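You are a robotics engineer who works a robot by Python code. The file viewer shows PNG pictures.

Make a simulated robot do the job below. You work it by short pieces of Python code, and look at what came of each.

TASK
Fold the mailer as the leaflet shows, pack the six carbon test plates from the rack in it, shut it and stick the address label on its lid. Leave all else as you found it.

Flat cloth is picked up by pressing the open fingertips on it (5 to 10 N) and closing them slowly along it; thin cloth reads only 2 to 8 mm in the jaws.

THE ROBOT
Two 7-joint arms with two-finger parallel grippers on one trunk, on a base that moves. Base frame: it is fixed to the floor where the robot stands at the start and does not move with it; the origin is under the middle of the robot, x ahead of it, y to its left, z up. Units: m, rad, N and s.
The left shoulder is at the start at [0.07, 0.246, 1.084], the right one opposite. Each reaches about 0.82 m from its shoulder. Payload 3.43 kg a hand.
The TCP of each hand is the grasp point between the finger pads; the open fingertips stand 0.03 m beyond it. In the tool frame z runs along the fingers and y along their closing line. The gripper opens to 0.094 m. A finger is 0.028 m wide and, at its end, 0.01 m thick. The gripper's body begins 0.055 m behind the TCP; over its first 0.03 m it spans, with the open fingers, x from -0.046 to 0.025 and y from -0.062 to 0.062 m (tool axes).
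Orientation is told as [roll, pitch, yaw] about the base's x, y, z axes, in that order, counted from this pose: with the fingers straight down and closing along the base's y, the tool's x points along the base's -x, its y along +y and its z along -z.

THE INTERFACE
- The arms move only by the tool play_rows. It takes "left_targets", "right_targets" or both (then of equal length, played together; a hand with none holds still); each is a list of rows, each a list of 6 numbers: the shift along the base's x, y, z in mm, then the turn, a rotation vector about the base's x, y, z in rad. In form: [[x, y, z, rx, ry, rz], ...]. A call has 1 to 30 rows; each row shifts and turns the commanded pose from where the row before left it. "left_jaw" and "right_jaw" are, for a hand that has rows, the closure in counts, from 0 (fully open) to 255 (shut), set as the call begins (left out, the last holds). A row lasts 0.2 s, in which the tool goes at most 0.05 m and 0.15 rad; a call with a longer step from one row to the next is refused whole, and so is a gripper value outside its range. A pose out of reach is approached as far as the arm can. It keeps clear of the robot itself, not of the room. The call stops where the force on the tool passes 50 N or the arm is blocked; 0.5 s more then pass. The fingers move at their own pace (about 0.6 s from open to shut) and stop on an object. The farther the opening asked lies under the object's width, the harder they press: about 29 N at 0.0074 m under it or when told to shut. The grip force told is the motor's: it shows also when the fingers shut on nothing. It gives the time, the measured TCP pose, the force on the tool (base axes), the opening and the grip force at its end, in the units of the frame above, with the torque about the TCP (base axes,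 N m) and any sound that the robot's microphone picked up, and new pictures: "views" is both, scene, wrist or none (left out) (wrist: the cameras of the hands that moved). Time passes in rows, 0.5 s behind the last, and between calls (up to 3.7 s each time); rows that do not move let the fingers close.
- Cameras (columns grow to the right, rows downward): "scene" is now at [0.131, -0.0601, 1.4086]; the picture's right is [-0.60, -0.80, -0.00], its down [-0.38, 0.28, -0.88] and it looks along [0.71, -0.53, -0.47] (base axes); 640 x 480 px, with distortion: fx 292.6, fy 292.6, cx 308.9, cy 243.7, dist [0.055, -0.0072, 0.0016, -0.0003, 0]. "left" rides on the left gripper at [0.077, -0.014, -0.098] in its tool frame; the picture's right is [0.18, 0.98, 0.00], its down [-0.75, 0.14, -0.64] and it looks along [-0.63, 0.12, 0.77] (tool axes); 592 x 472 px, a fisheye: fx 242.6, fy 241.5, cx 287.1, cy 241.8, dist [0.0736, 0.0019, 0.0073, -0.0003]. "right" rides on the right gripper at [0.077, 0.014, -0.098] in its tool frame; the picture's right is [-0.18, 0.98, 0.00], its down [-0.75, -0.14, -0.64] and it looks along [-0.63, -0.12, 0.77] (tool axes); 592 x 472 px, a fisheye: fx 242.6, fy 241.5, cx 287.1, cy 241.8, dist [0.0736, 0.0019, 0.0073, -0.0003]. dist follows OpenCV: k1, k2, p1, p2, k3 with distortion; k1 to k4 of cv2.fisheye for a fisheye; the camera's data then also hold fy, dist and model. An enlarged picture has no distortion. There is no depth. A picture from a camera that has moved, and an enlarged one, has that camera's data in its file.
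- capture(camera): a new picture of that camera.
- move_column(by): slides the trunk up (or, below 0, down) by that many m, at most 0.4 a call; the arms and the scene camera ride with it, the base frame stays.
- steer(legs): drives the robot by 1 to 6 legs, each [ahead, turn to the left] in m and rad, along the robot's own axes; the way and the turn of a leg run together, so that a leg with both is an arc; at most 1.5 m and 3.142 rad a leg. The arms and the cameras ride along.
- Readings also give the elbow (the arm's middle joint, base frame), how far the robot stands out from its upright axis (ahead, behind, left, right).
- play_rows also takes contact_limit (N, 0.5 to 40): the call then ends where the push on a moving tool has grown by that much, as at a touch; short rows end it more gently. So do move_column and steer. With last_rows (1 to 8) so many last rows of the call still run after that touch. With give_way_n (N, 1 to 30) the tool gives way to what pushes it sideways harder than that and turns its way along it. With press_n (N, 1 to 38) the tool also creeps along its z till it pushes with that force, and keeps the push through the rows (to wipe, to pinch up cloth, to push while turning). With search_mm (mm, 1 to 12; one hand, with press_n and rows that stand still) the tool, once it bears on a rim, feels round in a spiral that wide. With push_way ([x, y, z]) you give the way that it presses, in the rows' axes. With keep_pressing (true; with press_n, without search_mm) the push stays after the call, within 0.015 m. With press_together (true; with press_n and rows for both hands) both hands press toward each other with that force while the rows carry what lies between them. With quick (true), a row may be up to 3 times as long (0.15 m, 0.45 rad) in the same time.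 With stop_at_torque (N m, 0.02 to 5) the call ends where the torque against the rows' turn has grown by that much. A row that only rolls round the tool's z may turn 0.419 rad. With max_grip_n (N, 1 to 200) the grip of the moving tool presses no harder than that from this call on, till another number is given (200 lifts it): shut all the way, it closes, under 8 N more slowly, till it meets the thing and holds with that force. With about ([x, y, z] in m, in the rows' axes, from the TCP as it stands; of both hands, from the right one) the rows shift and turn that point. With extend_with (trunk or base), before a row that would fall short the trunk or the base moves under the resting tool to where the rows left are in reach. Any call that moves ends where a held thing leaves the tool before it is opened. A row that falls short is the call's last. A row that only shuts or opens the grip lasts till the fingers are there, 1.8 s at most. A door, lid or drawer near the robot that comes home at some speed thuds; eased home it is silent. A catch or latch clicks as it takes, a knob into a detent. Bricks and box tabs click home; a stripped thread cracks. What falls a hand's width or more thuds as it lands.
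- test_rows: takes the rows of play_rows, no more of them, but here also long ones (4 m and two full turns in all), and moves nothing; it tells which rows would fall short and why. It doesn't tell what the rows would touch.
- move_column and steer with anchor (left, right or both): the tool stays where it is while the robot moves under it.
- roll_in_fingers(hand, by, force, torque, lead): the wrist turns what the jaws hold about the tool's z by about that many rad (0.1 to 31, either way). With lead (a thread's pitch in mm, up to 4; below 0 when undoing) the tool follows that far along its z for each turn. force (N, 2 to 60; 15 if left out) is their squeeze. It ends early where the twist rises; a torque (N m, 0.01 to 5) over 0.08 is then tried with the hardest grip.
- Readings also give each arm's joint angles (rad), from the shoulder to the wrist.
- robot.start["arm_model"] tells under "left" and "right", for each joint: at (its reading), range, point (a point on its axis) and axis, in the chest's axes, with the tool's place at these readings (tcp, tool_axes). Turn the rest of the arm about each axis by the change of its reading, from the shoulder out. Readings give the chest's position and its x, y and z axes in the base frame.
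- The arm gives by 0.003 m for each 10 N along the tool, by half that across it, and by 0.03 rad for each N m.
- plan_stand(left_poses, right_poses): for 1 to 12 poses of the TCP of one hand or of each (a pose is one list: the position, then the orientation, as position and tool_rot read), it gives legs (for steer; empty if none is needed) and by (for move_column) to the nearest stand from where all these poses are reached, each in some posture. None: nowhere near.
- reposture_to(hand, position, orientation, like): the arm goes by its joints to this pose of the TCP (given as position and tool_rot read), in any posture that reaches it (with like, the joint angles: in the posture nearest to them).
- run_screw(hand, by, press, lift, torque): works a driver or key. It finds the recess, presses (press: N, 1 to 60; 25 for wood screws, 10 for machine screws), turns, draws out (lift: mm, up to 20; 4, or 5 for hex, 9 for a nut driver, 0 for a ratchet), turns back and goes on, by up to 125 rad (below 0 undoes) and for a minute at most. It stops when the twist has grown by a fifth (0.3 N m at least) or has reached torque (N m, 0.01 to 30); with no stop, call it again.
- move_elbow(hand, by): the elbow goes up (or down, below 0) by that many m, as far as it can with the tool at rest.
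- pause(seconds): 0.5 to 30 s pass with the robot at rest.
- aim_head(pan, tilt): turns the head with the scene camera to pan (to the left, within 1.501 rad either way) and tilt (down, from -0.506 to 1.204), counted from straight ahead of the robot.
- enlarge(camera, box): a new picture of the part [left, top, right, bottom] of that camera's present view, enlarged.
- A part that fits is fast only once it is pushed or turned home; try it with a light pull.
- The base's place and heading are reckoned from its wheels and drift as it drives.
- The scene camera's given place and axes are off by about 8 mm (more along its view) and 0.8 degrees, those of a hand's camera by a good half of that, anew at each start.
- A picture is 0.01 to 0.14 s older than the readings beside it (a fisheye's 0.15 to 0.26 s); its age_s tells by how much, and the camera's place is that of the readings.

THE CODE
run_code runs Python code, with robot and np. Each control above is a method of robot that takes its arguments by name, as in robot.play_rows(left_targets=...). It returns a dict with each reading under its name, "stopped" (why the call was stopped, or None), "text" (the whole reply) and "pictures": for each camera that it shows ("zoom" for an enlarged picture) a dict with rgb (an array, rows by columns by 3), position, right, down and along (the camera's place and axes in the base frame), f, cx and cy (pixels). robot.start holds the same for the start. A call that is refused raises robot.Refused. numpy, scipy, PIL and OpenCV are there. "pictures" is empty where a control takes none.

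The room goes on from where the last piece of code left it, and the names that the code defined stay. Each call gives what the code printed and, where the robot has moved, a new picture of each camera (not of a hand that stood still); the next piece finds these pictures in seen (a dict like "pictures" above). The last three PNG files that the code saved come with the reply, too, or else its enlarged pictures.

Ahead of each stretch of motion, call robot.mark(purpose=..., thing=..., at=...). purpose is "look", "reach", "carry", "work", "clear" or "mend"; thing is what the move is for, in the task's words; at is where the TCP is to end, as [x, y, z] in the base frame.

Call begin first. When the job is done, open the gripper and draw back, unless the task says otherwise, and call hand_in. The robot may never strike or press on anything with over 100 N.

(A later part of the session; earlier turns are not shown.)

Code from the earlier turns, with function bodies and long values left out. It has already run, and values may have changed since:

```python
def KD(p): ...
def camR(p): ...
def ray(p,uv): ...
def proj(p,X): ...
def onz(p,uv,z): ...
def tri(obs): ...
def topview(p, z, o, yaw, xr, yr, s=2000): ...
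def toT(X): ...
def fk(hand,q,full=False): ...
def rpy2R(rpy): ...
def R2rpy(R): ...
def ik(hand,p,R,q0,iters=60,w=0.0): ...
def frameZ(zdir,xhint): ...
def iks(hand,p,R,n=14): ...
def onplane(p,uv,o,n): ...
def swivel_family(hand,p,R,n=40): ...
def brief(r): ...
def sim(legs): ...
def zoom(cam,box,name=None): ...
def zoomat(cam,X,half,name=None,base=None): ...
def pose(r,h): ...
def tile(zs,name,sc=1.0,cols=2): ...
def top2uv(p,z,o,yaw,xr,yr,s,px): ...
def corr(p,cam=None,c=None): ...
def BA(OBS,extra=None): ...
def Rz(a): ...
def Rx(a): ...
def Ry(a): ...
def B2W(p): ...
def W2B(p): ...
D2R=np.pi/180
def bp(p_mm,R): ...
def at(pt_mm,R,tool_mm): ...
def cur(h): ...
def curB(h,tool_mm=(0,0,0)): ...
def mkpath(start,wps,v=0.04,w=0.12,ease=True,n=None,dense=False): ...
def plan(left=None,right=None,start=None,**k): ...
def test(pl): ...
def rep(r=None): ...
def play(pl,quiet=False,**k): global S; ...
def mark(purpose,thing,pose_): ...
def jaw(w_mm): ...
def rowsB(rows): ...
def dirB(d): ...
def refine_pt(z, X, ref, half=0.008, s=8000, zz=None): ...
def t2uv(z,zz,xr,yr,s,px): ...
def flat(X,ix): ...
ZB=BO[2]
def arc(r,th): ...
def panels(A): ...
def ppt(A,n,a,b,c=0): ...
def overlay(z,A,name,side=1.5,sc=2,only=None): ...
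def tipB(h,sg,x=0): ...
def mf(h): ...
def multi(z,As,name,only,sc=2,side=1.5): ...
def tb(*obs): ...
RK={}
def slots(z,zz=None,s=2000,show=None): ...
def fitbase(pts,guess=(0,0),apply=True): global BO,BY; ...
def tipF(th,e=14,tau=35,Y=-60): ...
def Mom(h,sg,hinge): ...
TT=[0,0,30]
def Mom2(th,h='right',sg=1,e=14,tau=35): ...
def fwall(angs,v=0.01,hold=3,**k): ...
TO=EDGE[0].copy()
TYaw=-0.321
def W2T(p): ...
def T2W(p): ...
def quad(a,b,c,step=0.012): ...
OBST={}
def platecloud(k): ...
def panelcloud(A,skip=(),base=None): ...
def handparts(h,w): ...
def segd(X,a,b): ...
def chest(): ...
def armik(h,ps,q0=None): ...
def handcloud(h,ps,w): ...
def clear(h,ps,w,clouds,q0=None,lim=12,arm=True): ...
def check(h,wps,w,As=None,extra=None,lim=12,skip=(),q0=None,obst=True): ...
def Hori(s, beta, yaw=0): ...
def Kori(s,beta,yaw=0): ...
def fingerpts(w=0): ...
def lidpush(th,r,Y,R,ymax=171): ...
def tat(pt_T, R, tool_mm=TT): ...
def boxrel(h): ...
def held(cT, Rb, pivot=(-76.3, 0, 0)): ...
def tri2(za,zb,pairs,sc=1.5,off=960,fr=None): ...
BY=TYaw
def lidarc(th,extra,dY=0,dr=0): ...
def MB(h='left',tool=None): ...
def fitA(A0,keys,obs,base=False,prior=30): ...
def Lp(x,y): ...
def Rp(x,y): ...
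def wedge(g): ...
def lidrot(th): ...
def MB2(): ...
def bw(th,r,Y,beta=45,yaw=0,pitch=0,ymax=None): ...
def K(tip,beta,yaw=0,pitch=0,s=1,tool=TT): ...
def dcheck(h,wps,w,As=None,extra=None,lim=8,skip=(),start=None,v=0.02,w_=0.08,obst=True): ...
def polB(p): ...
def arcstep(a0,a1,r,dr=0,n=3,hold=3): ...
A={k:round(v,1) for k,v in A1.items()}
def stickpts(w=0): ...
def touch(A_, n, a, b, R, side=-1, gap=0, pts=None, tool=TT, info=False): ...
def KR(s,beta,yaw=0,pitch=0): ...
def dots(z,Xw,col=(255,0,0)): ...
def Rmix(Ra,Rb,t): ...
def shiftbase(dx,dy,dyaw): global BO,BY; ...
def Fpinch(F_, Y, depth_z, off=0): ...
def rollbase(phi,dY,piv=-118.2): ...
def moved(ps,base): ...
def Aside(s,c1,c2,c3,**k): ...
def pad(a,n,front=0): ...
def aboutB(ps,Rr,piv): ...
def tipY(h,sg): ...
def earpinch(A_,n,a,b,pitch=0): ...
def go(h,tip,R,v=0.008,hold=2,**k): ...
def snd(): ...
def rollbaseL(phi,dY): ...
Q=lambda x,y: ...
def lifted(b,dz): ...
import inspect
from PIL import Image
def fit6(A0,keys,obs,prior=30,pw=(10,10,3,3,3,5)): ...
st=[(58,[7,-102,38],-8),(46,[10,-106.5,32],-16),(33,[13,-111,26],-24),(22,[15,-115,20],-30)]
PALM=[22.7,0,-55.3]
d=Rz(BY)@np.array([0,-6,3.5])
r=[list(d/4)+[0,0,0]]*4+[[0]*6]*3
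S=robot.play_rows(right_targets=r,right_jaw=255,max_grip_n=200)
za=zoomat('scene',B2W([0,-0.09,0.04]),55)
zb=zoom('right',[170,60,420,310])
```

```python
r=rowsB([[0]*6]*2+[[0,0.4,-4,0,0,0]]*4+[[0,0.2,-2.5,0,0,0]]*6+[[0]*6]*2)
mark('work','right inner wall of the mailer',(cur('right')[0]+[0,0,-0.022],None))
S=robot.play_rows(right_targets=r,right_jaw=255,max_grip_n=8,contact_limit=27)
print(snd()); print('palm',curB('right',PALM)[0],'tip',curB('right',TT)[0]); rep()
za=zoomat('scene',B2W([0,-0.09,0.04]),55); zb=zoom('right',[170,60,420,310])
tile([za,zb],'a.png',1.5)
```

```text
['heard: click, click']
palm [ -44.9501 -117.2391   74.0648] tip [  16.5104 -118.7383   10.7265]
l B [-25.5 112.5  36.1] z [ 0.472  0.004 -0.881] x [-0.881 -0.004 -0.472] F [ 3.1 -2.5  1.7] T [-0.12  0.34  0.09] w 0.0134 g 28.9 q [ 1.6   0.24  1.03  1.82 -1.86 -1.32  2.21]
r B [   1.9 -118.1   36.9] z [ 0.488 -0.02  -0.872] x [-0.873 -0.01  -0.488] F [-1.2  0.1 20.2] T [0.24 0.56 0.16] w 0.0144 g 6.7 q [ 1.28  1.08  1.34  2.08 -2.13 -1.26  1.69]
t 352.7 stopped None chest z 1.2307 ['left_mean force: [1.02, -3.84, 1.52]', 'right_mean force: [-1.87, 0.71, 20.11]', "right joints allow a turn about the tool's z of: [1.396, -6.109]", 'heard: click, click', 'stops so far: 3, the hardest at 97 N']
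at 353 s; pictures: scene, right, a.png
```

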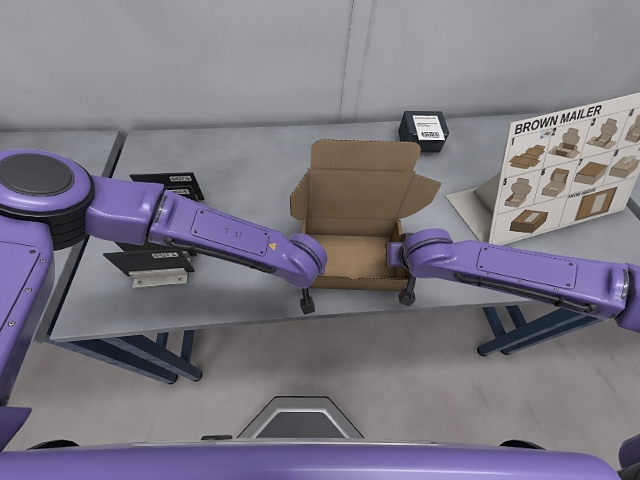

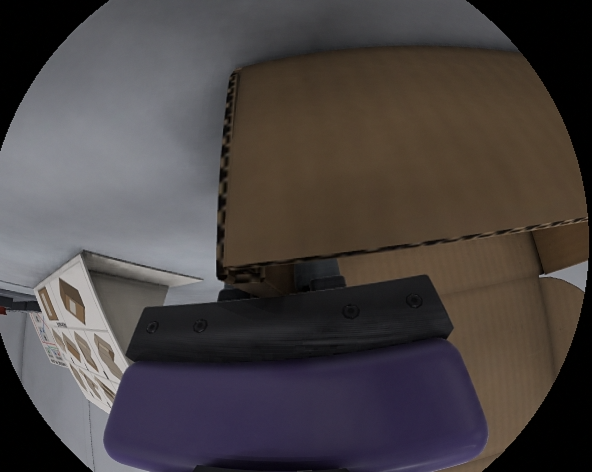

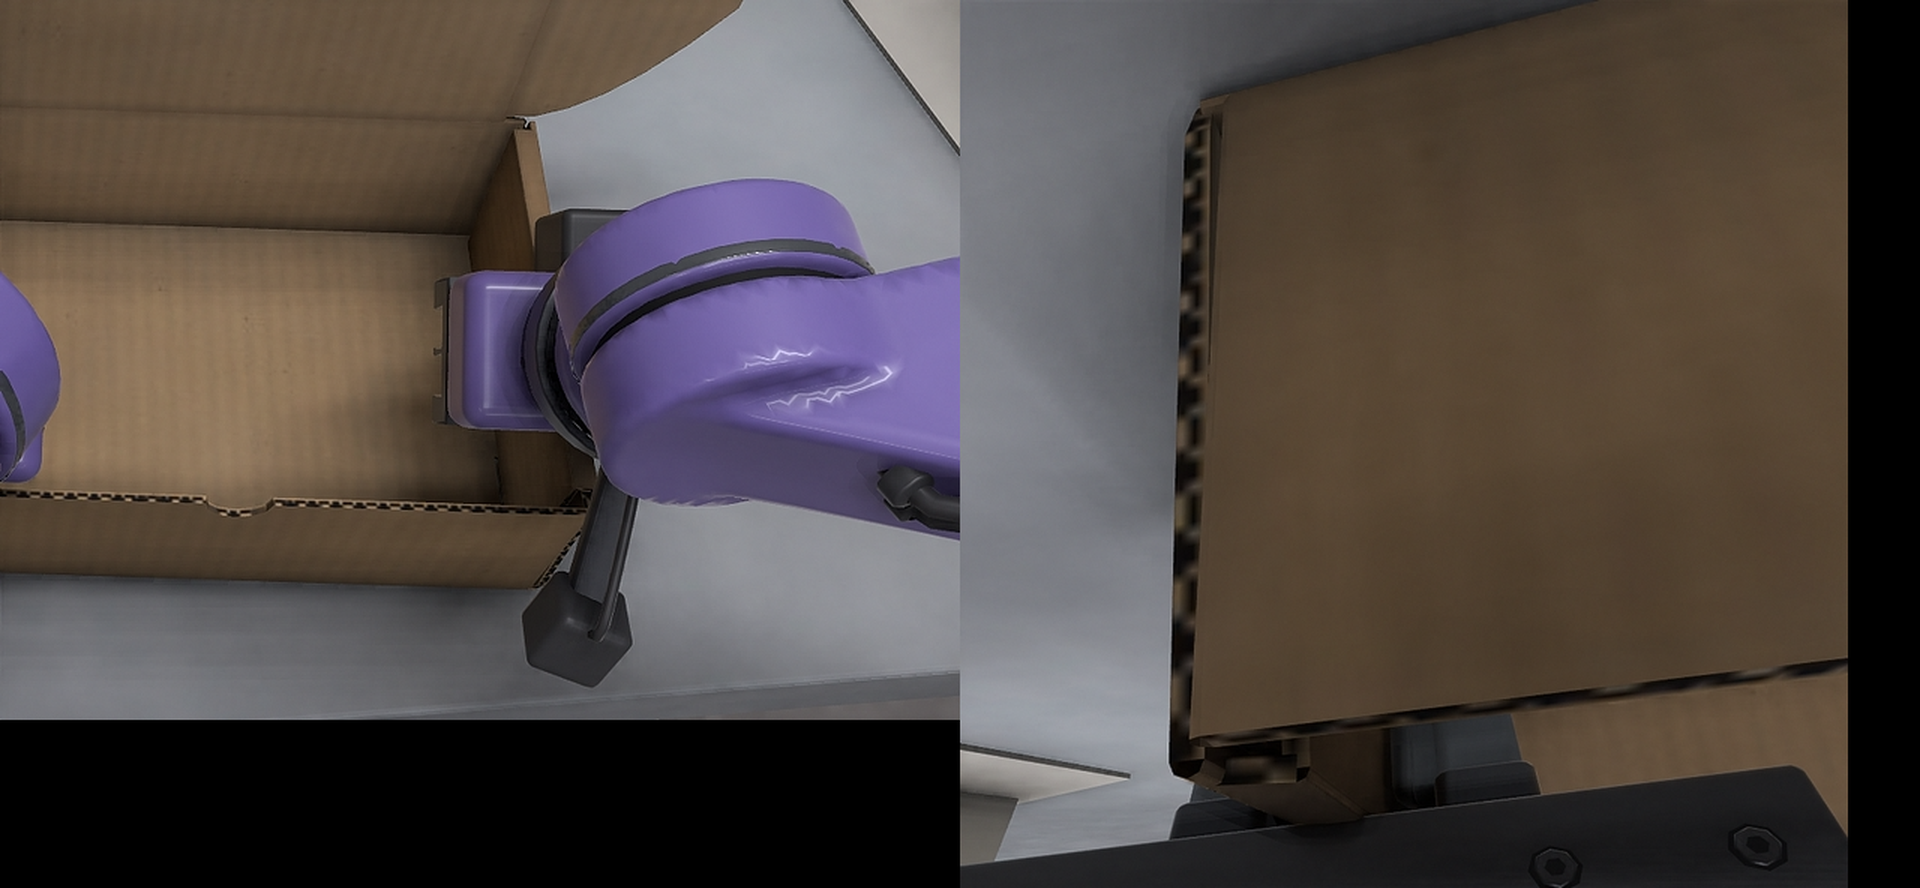

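```python
A.update({'or':90,'sr':90,'ir':90,'efr':90,'ebr':90})
print(RK if not hasattr(RK,'shape') else RK); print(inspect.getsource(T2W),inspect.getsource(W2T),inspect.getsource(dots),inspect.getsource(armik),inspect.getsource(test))
for k,v in OBST.items():
    b=W2B(v)*1000; print(k,np.round(b.min(0)),np.round(b.max(0)))
print(robot.start['arm_model']['left'].keys() if isinstance(robot.start['arm_model']['left'],dict) else robot.start['arm_model']['left'])
c=np.mean(OBST['plate3'],0)
za=zoomat('scene',c,80)
Image.fromarray(za['rgb']).resize((1280,960),Image.LANCZOS).save('a.png')
```

```text
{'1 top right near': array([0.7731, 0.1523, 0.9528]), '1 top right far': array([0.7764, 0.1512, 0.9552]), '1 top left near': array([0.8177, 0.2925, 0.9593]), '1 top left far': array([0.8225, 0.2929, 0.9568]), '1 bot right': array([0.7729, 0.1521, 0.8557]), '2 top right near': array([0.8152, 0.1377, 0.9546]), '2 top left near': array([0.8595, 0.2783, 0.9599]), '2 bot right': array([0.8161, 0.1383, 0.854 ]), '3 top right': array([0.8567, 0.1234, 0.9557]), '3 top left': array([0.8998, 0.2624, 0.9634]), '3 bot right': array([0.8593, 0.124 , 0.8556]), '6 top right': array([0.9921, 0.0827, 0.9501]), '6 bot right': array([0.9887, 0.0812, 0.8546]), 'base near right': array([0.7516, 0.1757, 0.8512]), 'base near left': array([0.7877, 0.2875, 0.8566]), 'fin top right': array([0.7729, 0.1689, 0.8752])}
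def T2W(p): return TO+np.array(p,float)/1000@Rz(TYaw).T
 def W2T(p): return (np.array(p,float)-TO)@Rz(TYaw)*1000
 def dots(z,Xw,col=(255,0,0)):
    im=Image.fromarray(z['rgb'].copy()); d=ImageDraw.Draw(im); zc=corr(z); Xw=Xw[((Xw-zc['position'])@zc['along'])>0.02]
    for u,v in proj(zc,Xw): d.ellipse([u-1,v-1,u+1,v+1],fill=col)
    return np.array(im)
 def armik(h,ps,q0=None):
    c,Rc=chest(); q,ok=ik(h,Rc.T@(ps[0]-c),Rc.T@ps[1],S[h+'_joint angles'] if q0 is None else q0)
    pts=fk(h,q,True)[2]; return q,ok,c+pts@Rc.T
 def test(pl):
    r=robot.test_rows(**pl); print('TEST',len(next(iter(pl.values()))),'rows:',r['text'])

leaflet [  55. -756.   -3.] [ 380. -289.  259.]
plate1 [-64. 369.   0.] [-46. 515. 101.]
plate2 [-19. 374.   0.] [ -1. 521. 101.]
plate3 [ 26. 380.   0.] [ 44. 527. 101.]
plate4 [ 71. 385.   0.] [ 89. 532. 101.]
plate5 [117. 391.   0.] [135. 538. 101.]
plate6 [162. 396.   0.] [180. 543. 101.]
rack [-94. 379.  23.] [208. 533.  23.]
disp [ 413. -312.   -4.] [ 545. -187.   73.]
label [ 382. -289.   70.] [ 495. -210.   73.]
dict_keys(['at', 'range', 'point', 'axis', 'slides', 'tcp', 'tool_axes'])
at 353 s; pictures: a.png
```

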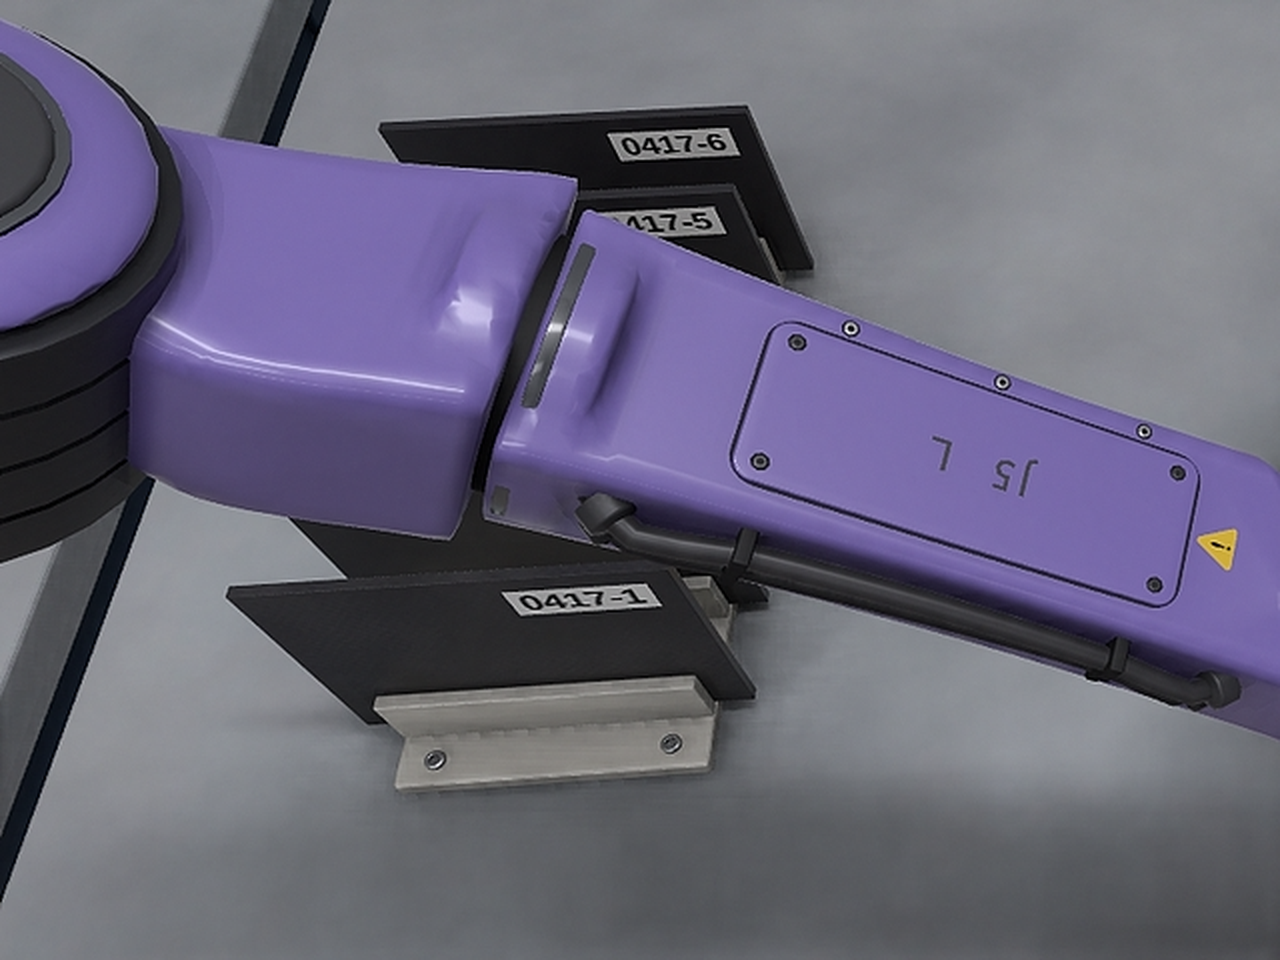

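```python
def onz(z,uv,zmm):
    zc=corr(z); d=ray(zc,np.array(uv,float))[0]; t=(ZB+zmm/1000-zc['position'][2])/d[2]; return zc['position']+t*d
for n,uv,zz in [('1tl',(226,598),101),('1tr',(684,581),101),('1br',(753,698),2),('6tl',(379,130),101),('6tr',(748,112),101),('6br',(812,269),2)]:
    X=onz(za,Q(*uv),zz); print(n,np.round(W2T(X),1),np.round(W2B(X)*1000,1))
for k,v in RK.items(): print(k,np.round(W2T(v),1))
print('TYaw-BY deg',(TYaw-BY)/D2R, TO, ZB)
print(np.round(robot.start['arm_model']['left']['range'],2))
def PR(beta,cam=1,yaw=0):   # closing along X, hand leaning toward the robot; cam=+1: camera on the left
    b=beta*D2R; return Rz(yaw*D2R)@frameZ(np.array([np.cos(b),0,-np.sin(b)]),[0,cam,0])
ry=(TYaw-BY)/D2R
for cam in (1,-1):
    print('cam',cam)
    ps=[at([-54,442,81],PR(90,cam,ry),TT),at([172,469,81],PR(90,cam,ry),TT),at([172,469,190],PR(80,cam,ry),TT),at([17,15,160],PR(45,cam),TT),at([17,15,58],PR(45,cam),TT),at([8,15,12],PR(72,cam),TT)]
    check('left',ps,[20,20,4,4,4,60],A,extra={'R':handcloud('right',cur('right'),14)},lim=25)
```

```text
1tl [129.6 426.3 101. ] [-64.5 518.5 101. ]
1tr [124.9 269.6 101. ] [-50.1 362.4 101. ]
1br [129.9 276.6   2. ] [-45.9 369.9   2. ]
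6tl [355.7 426.5 101. ] [160.  546.1 101. ]
6tr [356.2 275.8 101. ] [178.8 396.6 101. ]
6br [355.4 276.7   2. ] [177.9 397.4   2. ]
1 top right near [127.8 275.4 100.1]
1 top right far [131.3 275.5 102.5]
1 top left near [125.9 422.6 106.6]
1 top left far [130.3 424.4 104.1]
1 bot right [127.6 275.2   3. ]
2 top right near [172.3 274.9 101.9]
2 top left near [170.  422.3 107.2]
2 bot right [173.  275.7   1.3]
3 top right [216.2 274.4 103. ]
3 top left [213.3 419.9 110.7]
3 bot right [218.5 275.8   2.9]
6 top right [357.6 278.5  97.4]
6 bot right [354.8 276.1   1.9]
base near right [100.  290.9  -1.5]
base near left [ 98.9 408.4   3.9]
fin top right [122.3 291.2  22.5]
TYaw-BY deg 6.972338773069394 [ 0.5649 -0.0688  0.8527] 0.8527
[[-1.15  2.97]
 [-0.4   2.57]
 [-2.57  2.57]
 [ 0.03  2.51]
 [-2.86  2.86]
 [-2.86  2.86]
 [-3.    3.  ]]
cam 1
0 ok [ 2.07  1.19  0.77  1.97 -1.12 -1.42 -0.38] fing-/plate1:9 tip-/plate1:9 fing+/plate1:11 tip+/plate1:11 fing+/plate2:18 tip+/plate2:24
1 ok [ 1.58  0.38  1.02  0.47 -0.6  -1.6  -0.98] fing-/plate6:9 tip-/plate6:9 fing+/plate6:11 tip+/plate6:11 fing-/plate5:21
2 ok [ 1.92  0.63  0.96  0.98 -0.74 -1.48 -0.81] 
3 ok [ 2.17 -0.2   0.95  1.75 -1.57 -1.21  0.83] 
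4 ok [ 1.96 -0.34  0.78  1.63 -1.77 -1.14  1.  ] body/F:10 wrist/R:21
5 ok [ 1.79 -0.22  0.85  1.37 -1.26 -1.01  0.27] tip-/base:2 any/table:3 body/F:14 fing-/base:15 fing-/F:21 wrist/R:21 tip+/base:23
cam -1
0 ok [ 1.9   1.24  0.97  1.97 -1.14 -1.51  2.8 ] fing+/plate1:9 tip+/plate1:9 fing-/plate1:11 tip-/plate1:11 fing-/plate2:18 tip-/plate2:24
1 ok [ 1.55  0.4   1.16  0.48 -0.71 -1.63  2.19] fing+/plate6:9 tip+/plate6:9 fing-/plate6:11 tip-/plate6:11 fing+/plate5:21
2 ok [ 1.85  0.66  1.11  0.99 -0.84 -1.54  2.38] 
3 NOIK [ 2.59 -0.37  0.64  1.72 -0.73 -0.45  2.97] cam/R:0 brk/R:14
4 NOIK [ 2.21 -0.37  0.56  1.52 -0.91 -0.44  2.97] cam/R:-13 brk/R:-4 body/F:10 wrist/R:21
5 NOIK [ 1.97 -0.37  0.6   1.34 -0.76 -0.7   2.97] cam/R:-16 brk/R:-3 tip+/base:2 any/table:3 body/F:14 fing+/base:15 fing+/F:21 wrist/R:21 tip-/base:23
at 353 s; pictures: none, as the robot has not moved
```

```python
def Tp(p_mm,Rt): return (T2W(np.array(p_mm,float)-Rt@np.array(TT,float)),Rz(TYaw)@Rt)   # table-frame fingertip pose
RP=PR(90,1,0)
t0,R0_=curB('left',TT)
w1=at(t0-R0_[:,2]*60+[0,0,8],R0_,TT); w2=at([-62,135,105],Rmix(R0_,Rz(ry*D2R)@RP,0.15),TT); w3=at([-62,300,140],Rmix(R0_,Rz(ry*D2R)@RP,0.8),TT); w4=Tp([130,349.5,128],RP)
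wps=[w1,w2,w3,w4]
dcheck('left',wps,30,A,lim=12)
pl=plan(left=wps,v=0.04,w=0.13); n=len(pl['left_targets'])+2
pl['left_targets']=pad(pl['left_targets'],n,2); pl['right_targets']=pad(rowsB([[0,0,3.5,0,0,0]]*2),n)
test(pl)
```

```text
left 29 pts noik 0 q_end [ 1.87  1.29  1.15  2.   -1.03 -1.7  -0.27] body/il:1@0 body/ol:1@0 body/sl:1@0 body/efl:3@0 tip-/base:5@0 any/table:6@0 fing+/ol:6@2 fing+/sl:6@2 tip+/ol:6@2 tip+/sl:6@3 body/F:7@0 fing+/efl:9@2
TEST 19 rows: every row is in reach
at 353 s; pictures: scene
```

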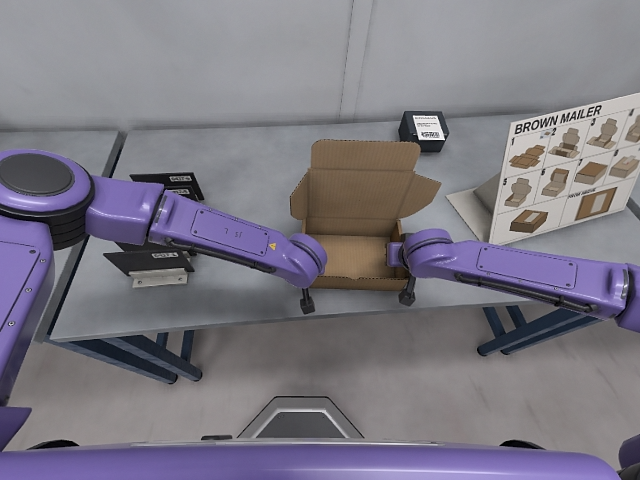

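```python
mark('reach','carbon test plate 1',w4)
play(pl,left_jaw=jaw(30),right_jaw=255,max_grip_n=200)
print('tip T',np.round(W2T(cur('left')[0]+cur('left')[1]@np.array(TT)/1000),1))
za=zoomat('scene',B2W([0,0,0.03]),85); zb=zoom('left',[150,60,450,330])
tile([za,zb],'a.png',1.5); multi(za,[A],'b.png',['base','or','sr','ir','ol','sl','il','F','B'])
```

```text
l B [-53.5 442.7 155. ] z [ 0.004 -0.001 -1.   ] x [-0.116  0.993 -0.001] F [-0.1 -0.4  0.2] T [ 0.03  0.01 -0.02] w 0.0302 g 0.1 q [ 1.88  1.29  1.13  2.   -1.04 -1.68 -0.28]
r B [   1.8 -118.2   36.8] z [ 0.484 -0.016 -0.875] x [-0.875 -0.001 -0.484] F [-0.7 -0.9  5.7] T [0.46 0.54 0.04] w 0.0132 g 29.3 q [ 1.28  1.08  1.34  2.08 -2.13 -1.26  1.69]
t 358.1 stopped None chest z 1.2307 ["left joints allow a turn about the tool's z of: [2.793, -3.316]", "right joints allow a turn about the tool's z of: [1.396, -6.109]", 'stops so far: 3, the hardest at 97 N']
tip T [131.3 349.7 125. ]
at 358 s; pictures: scene, left, a.png, b.png
```

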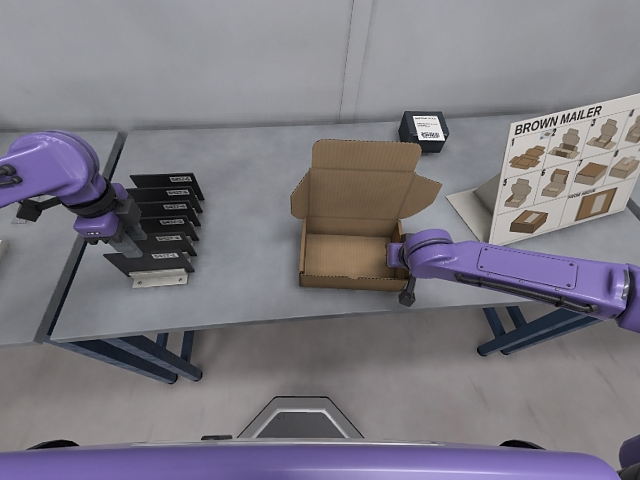

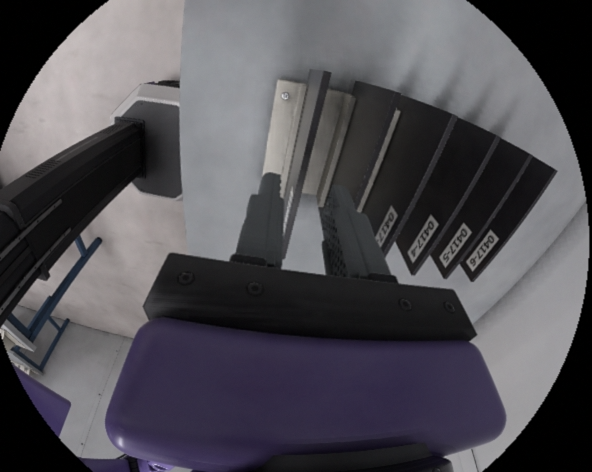

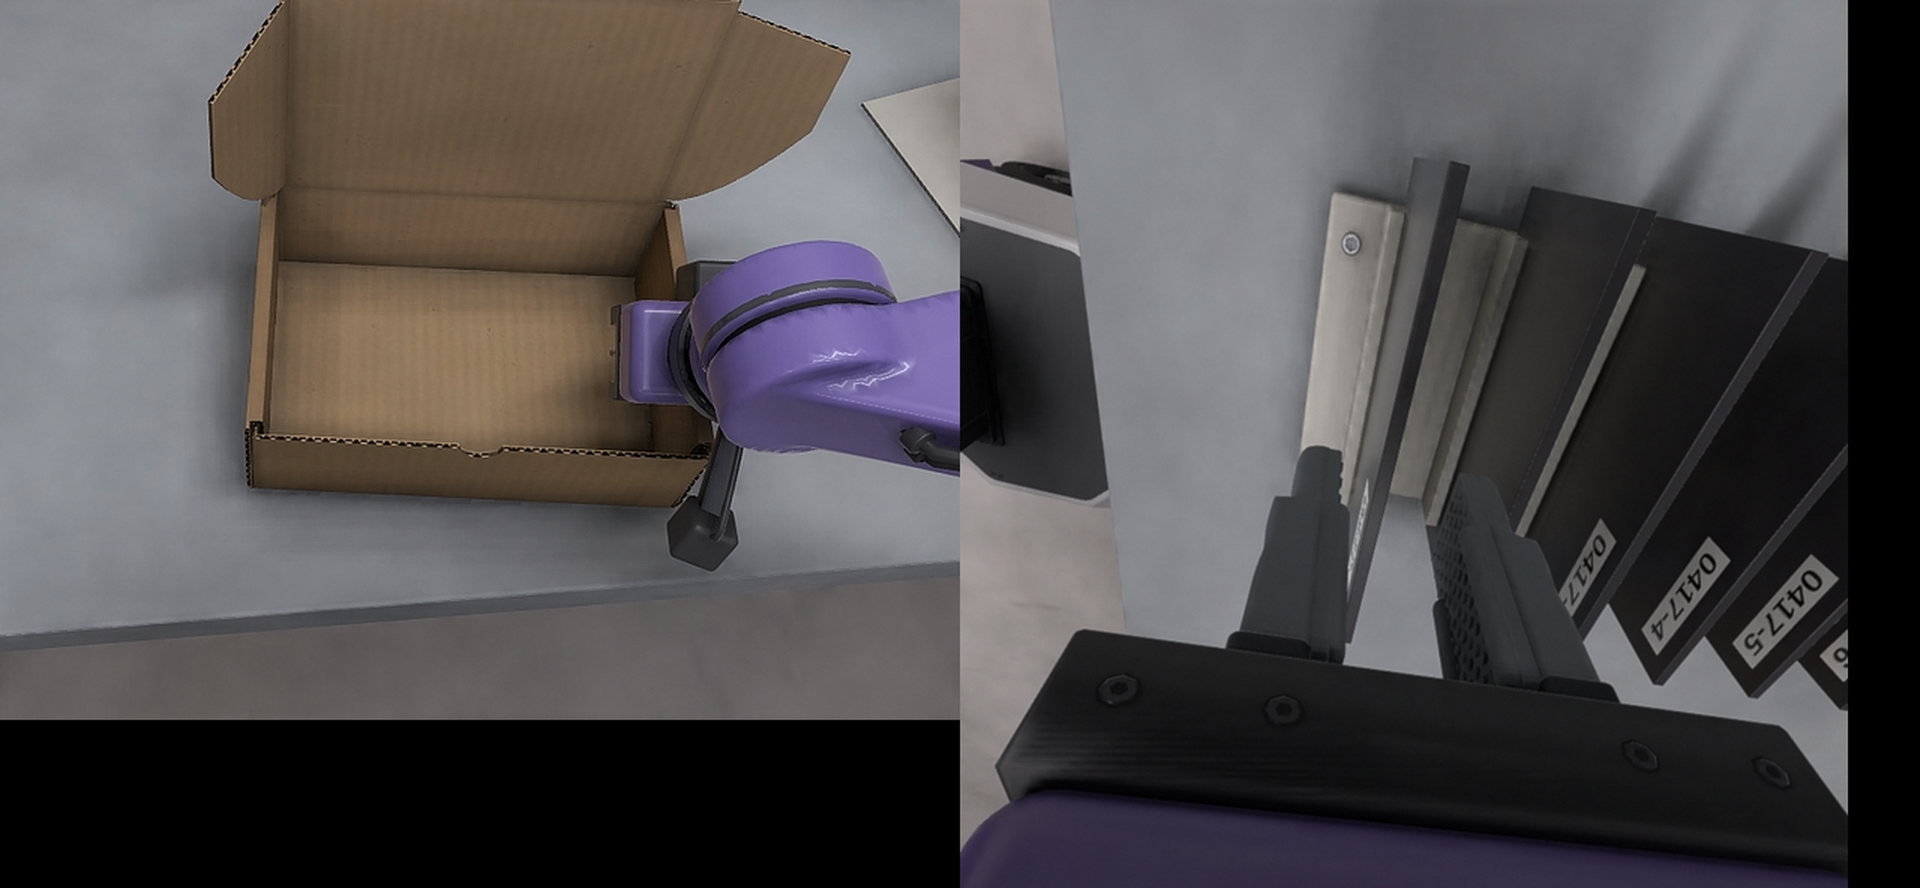

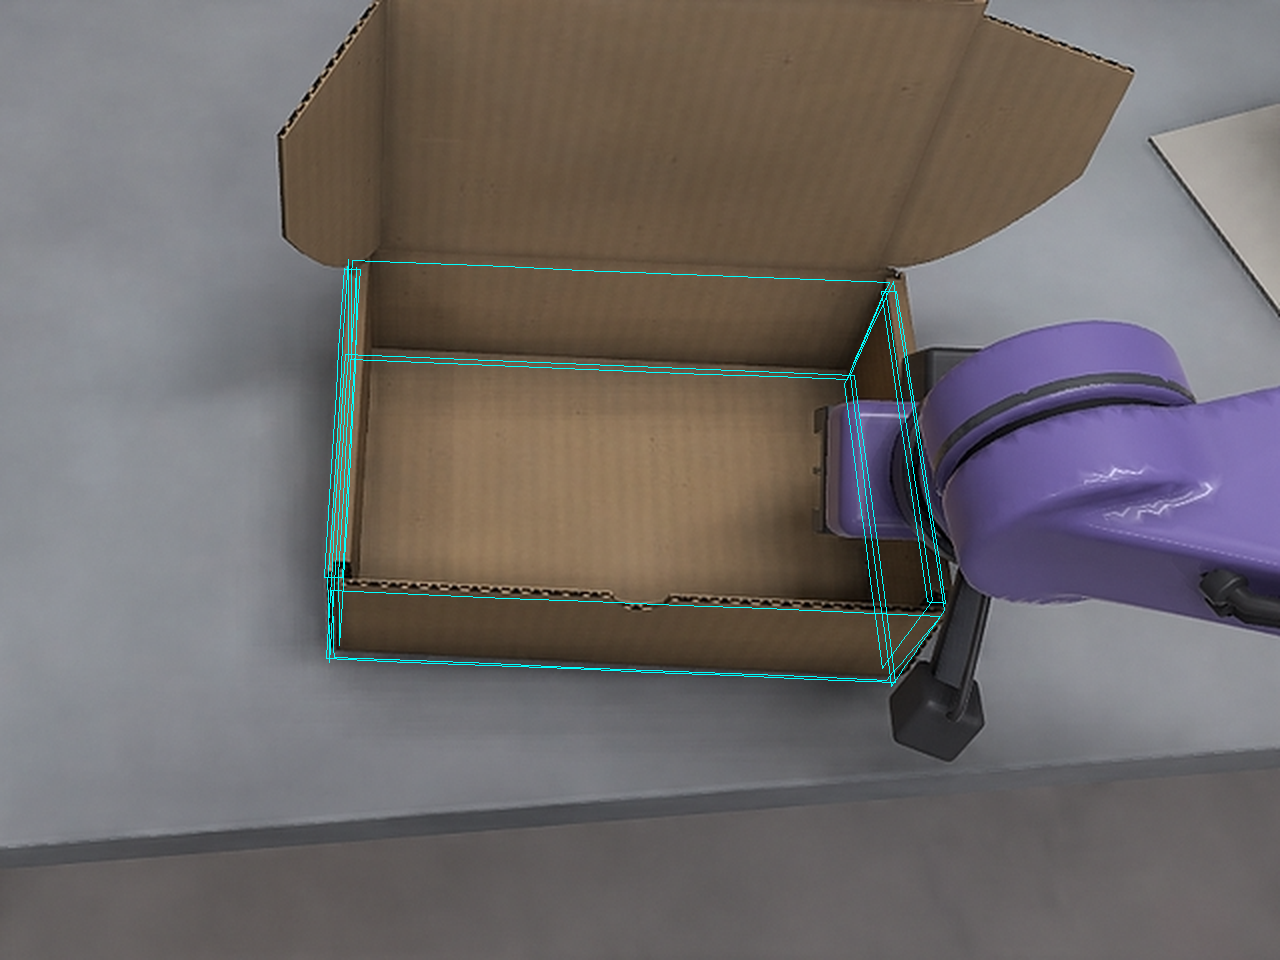

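```python
obs=[(za,Lp(279,262),'base',(74.8,110,1.5)),(za,Lp(635,277),'base',(74.8,-110,1.5)),(za,Lp(251,486),'ol',(-77.3,0,0)),(za,Lp(677,506),'or',(-77.3,0,0)),(za,Lp(482,447),'F',(-72.6,0,0)),
(za,Lp(256,435),'F',(-72.6,115,0)),(za,Lp(708,457),'F',(-72.6,-115,0)),(za,Lp(678,208),'or',(77.3,-72.8,0)),(za,Lp(262,199),'ol',(77.3,72.8,0)),
(za,Lp(850,53),'wr',(120.5,-63.5,0)),(za,Lp(812,131),'wr',(64.5,-63.5,0)),(za,Lp(211,101),'wl',(120.5,63.5,0)),(za,Lp(213,177),'wl',(64.5,63.5,0)),(za,Lp(738,14),'lid',(142.5,-107,0))]
A1,bs,x=fit6(A,['F','B','lid','wl','wr'],obs)
zs=zoomat('scene',T2W([200,350,60]),70); zl=zoom('left',[240,40,580,330])
tile([zs,zl],'a.png',1.5)
```

```text
{'F': 88.8, 'B': 85.5, 'lid': 1.1, 'wl': 55.6, 'wr': 1.6, 'dx': 4.9, 'dy': -4.4, 'dz': -2.5, 'rx': -0.1, 'ry': -1.1, 'rz': -0.2} res mm [0.2 0.9 2.5 2.2 0.4 0.7 0.6 0.5 5.6 0.5 1.  0.9 0.9 1.6]
at 358 s; pictures: a.png
```

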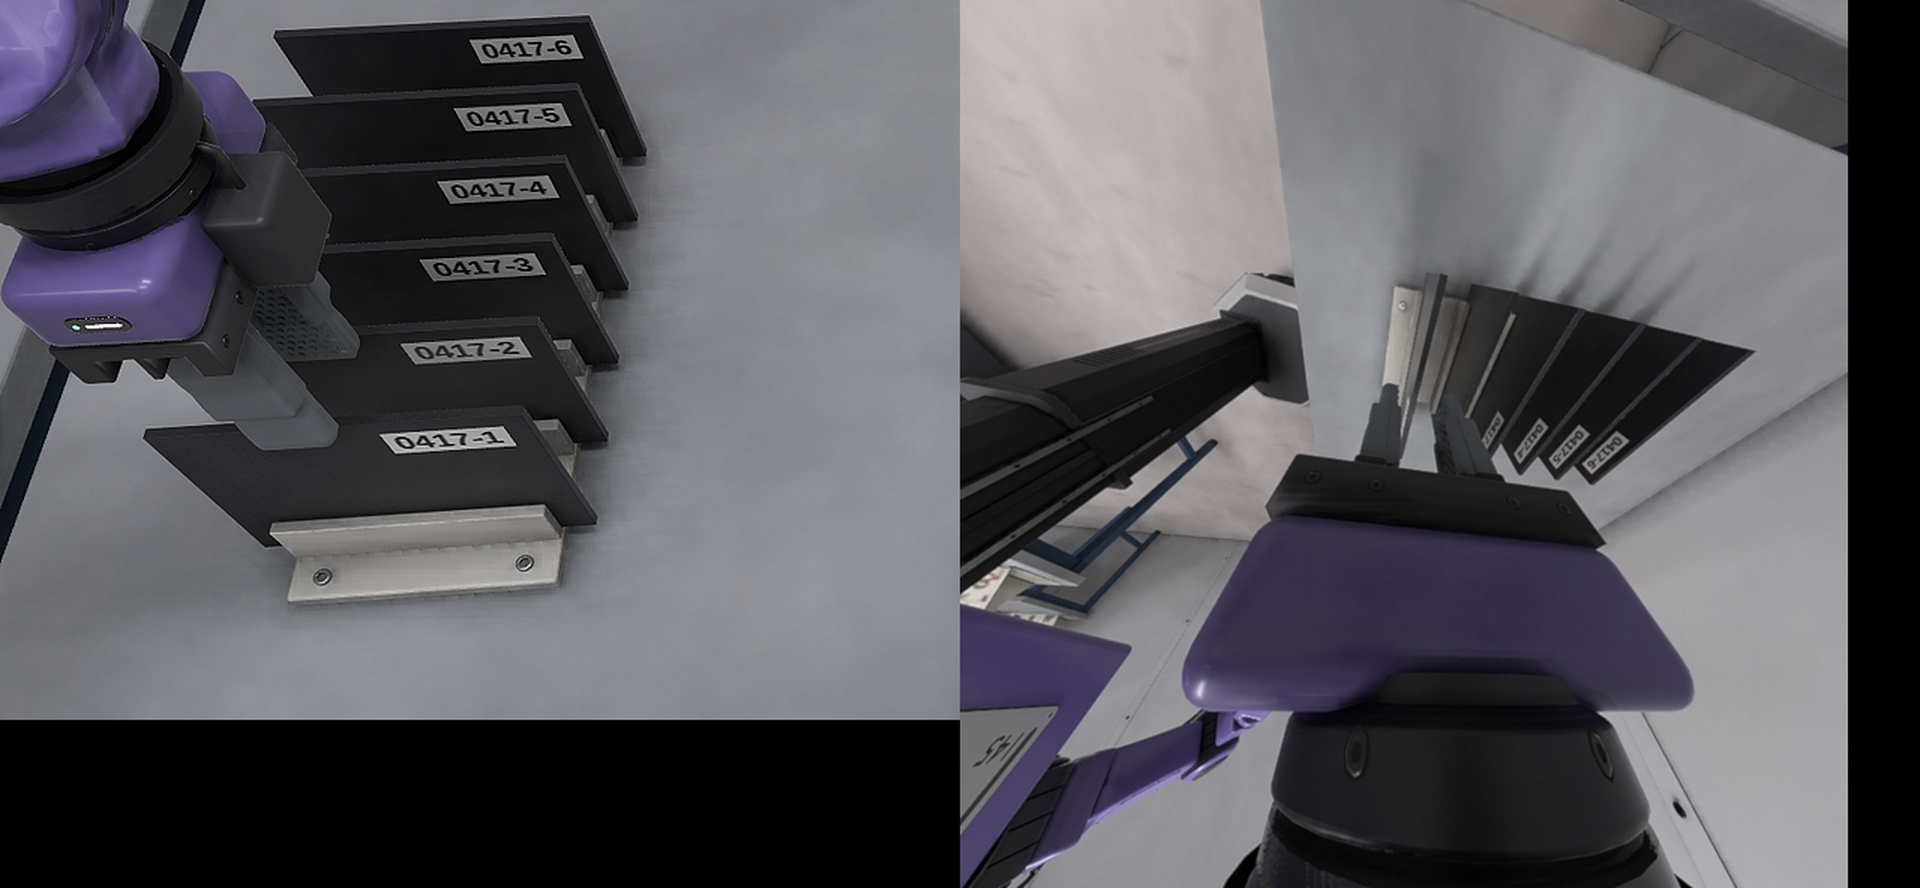

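```python
X=tri2(zs,zb,[((145,437),(1450,162)),((146,430),(1469,166)),((524,413),(1346,641)),((566,162),(1657,683)),((578,90),(1753,697)),((596,523),(1346,641))],fr=W2T)
for n,uv in [('1tl n',(1450,162)),('1tl f',(1469,166)),('2tl n',(1640,208)),('2tl f',(1657,212)),('3tl n',(1810,251)),('3tl f',(1827,254)),('4tr',(1657,683)),('5tr',(1753,697))]:
    print(n,np.round(W2T(onz(zb,Rp(*uv),102)),1))
for n,uv in [('1tl',(145,437)),('1tr',(524,413)),('2tr',(541,322)),('3tr',(553,240)),('4tr',(566,162)),('5tr',(578,90)),('6tr',(589,21)),('6tl',(275,37))]:
    print('s',n,np.round(W2T(onz(zs,Lp(*uv),102)),1))
for n,uv in [('1',(596,524)),('2',(606,441)),('3',(617,363)),('4',(627,290)),('5',(636,221)),('6',(645,156))]:
    print('s bot',n,np.round(W2T(onz(zs,Lp(*uv),2)),1))
```

```text
[127.2 420.5 107.3] err 1.1
[131.1 420.9 107.3] err 1.6
[130.  273.  104.9] err 1.7
[262.7 273.7 106. ] err 1.1
[306.8 273.9 106.7] err 1.3
[117.6 249.2  67.8] err 20.8
1tl n [128.9 419.9 102. ]
1tl f [133.3 420.1 102. ]
2tl n [174.9 420.2 102. ]
2tl f [179.2 420.2 102. ]
3tl n [219.9 420.1 102. ]
3tl f [224.5 420.3 102. ]
4tr [268.4 269.2 102. ]
5tr [315.2 268.7 102. ]
s 1tl [129.6 424.9 102. ]
s 1tr [129.9 274.5 102. ]
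s 2tr [175.5 273.9 102. ]
s 3tr [219.8 274.8 102. ]
s 4tr [264.9 275.1 102. ]
s 5tr [309.6 275.3 102. ]
s 6tr [355.3 275.7 102. ]
s 6tl [354.4 425.  102. ]
s bot 1 [129.7 275.7   2. ]
s bot 2 [174.6 276.4   2. ]
s bot 3 [219.7 276.2   2. ]
s bot 4 [264.6 276.3   2. ]
s bot 5 [309.8 276.5   2. ]
s bot 6 [354.9 276.5   2. ]
at 358 s; pictures: none, as the robot has not moved
```

```python
for uv in [(279,262),(635,277)]: print('foot',np.round(W2B(onz(za,Lp(*uv),0))*1000,1))
for uv in [(251,486),(677,506)]: print('front foot',np.round(W2B(onz(za,Lp(*uv),-3))*1000,1))
g=Tp([130.3,347,85.5],RP)
mark('reach','carbon test plate 1',g)
pl=plan(left=[g],v=0.016); play(pl,quiet=True)
S=robot.play_rows(left_targets=[[0]*6],left_jaw=255); rep()
print('tip T',np.round(W2T(cur('left')[0]+cur('left')[1]@np.array(TT)/1000),1))
zs=zoomat('scene',T2W([130,350,70]),55); zb=zoom('left',[200,20,420,300])
tile([zs,zb],'a.png',1.5)
```

```text
foot [ 79.4 105.3   0. ]
foot [  79.1 -115.4    0. ]
front foot [-70.4 114.7  -3. ]
front foot [ -71.7 -122.8   -3. ]
l B [-54.2 440.6 116.6] z [-0.003  0.001 -1.   ] x [-0.126  0.992  0.001] F [ 0.4  0.8 -0.2] T [-0.   -0.02  0.01] w 0.004 g 28.9 q [ 1.8   1.27  1.12  1.98 -1.13 -1.59 -0.3 ]
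r B [   1.6 -118.1   36.8] z [ 0.484 -0.016 -0.875] x [-0.875 -0.001 -0.484] F [-0.7  0.6  6.8] T [0.5  0.15 0.07] w 0.0132 g 28.8 q [ 1.28  1.09  1.36  2.09 -2.11 -1.27  1.69]
t 359.9 stopped None chest z 1.226 ['left_mean force: [0.34, 0.0, 0.16]', 'right_mean force: [-0.81, -0.53, 6.82]', "left joints allow a turn about the tool's z of: [2.618, -3.316]", 'stops so far: 3, the hardest at 97 N']
tip T [130.2 347.8  86.6]
at 360 s; pictures: scene, left, a.png
```

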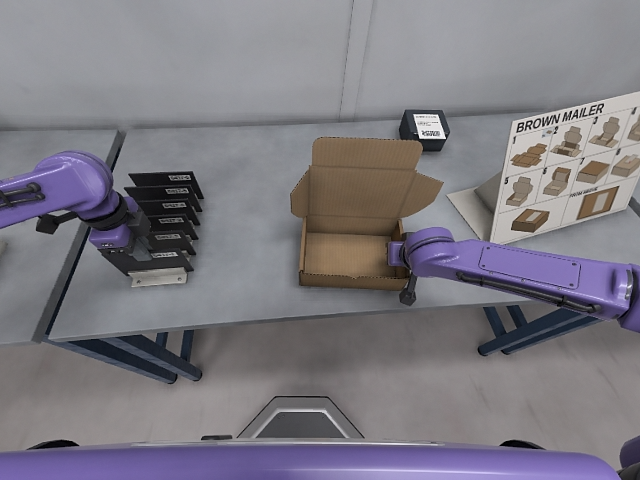

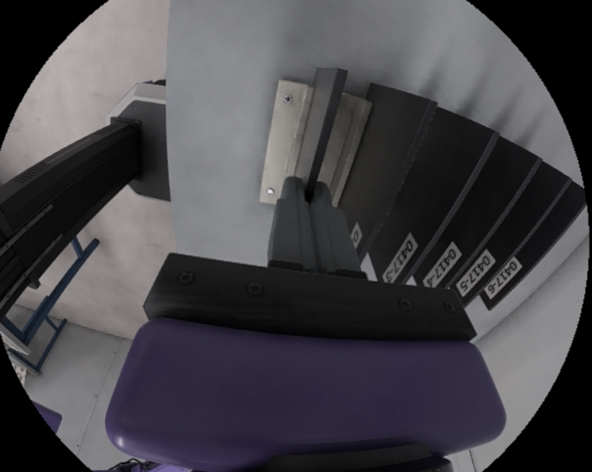

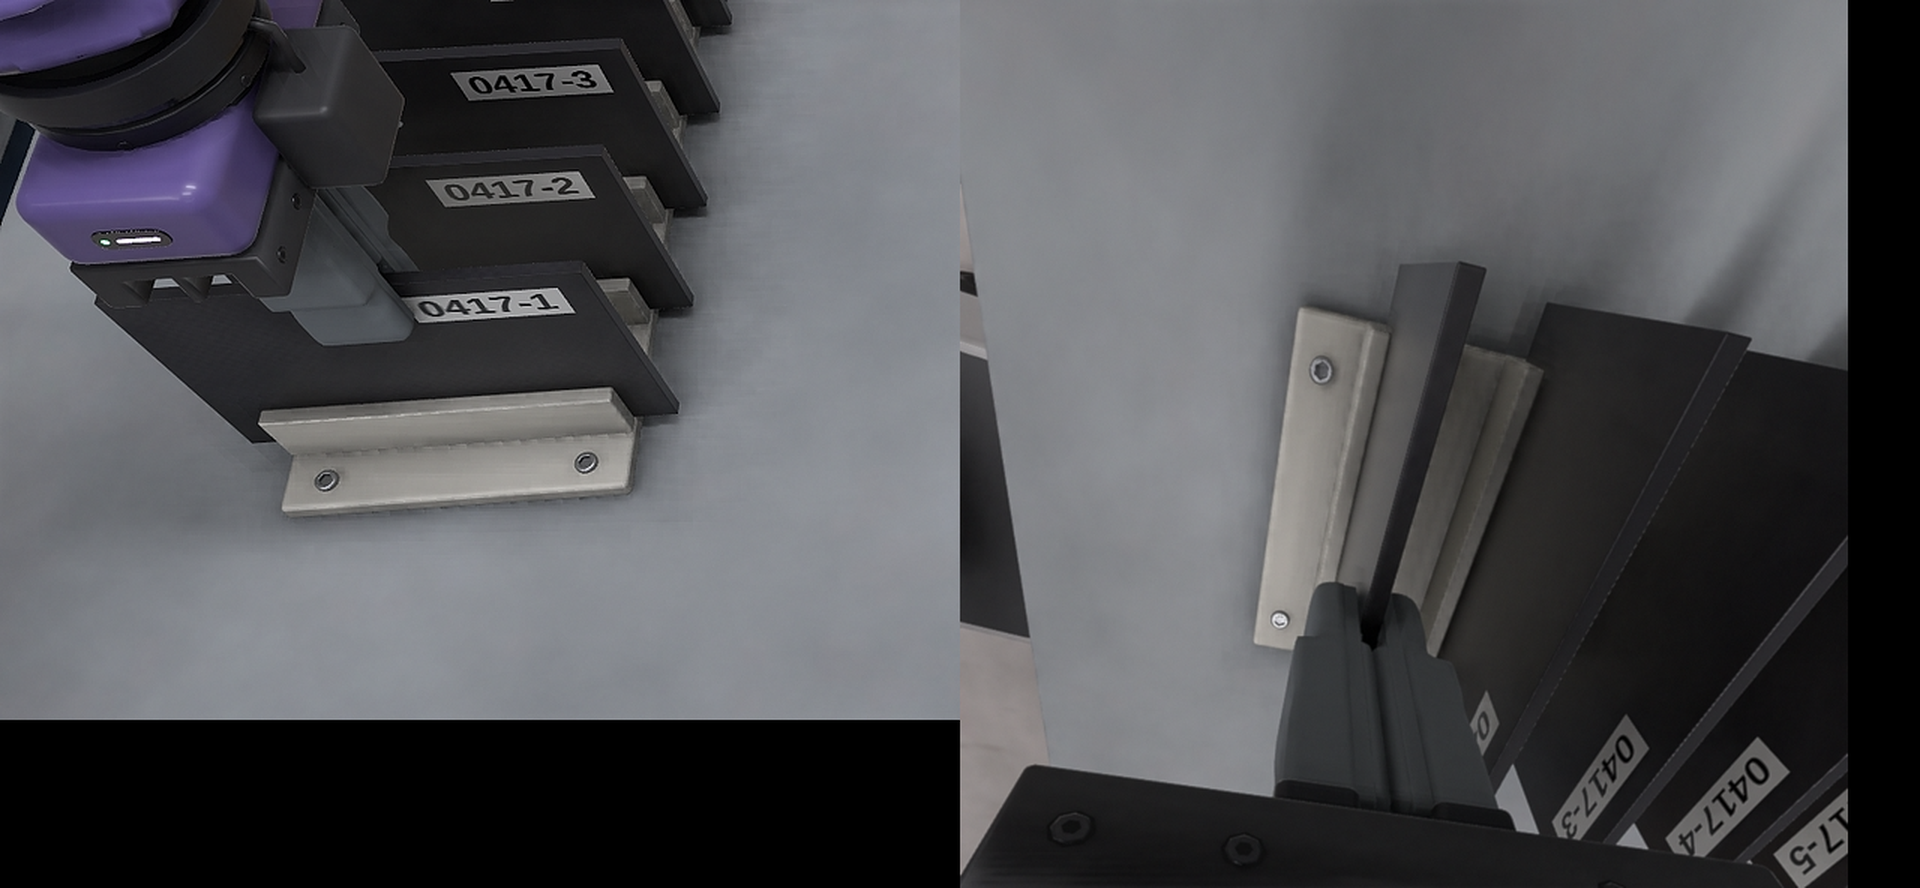

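```python
def ontool(z,uv,h,y):
    p,R=cur(h); zc=corr(z); o=(zc['position']-p)@R*1000; d=ray(zc,np.array(uv,float))[0]@R; return o+d*(y-o[1])/d[1]
print('tool y in T',np.round(Rz(-TYaw)@cur('left')[1][:,1],3))
sg=-np.sign((Rz(-TYaw)@cur('left')[1][:,1])[0])
for n,uv,y in [('tr',(585,270),2.5),('br',(677,413),2.5),('tl',(95,303),2.5),('bl',(252,442),2.5),('edge@finger',(386,279),2.5),('tip outer mid',(360,345),11.5)]:
    print(n,np.round(ontool(zs,Lp(*uv),'left',sg*y),1))
for n,uv,y in [('tl near',(1461,262),2.5),('tl far',(1486,267),-2.5),('bl near',(1401,266),2.5),('edge@finger',(1363,628),2.5)]:
    print('L',n,np.round(ontool(zb,Rp(*uv),'left',sg*y),1))
```

```text
tool y in T [ 1.     0.005 -0.003]
tr [-74.4  -2.5  12.3]
br [-73.   -2.5 111.6]
tl [76.5 -2.5 13.1]
bl [ 75.9  -2.5 111.2]
edge@finger [-13.7  -2.5  10.1]
tip outer mid [  3.1 -11.5  34.4]
L tl near [74.9 -2.5  8.8]
L tl far [75.3  2.5 14.1]
L bl near [74.  -2.5 90.9]
L edge@finger [13.9 -2.5  6.9]
at 360 s; pictures: none, as the robot has not moved
```

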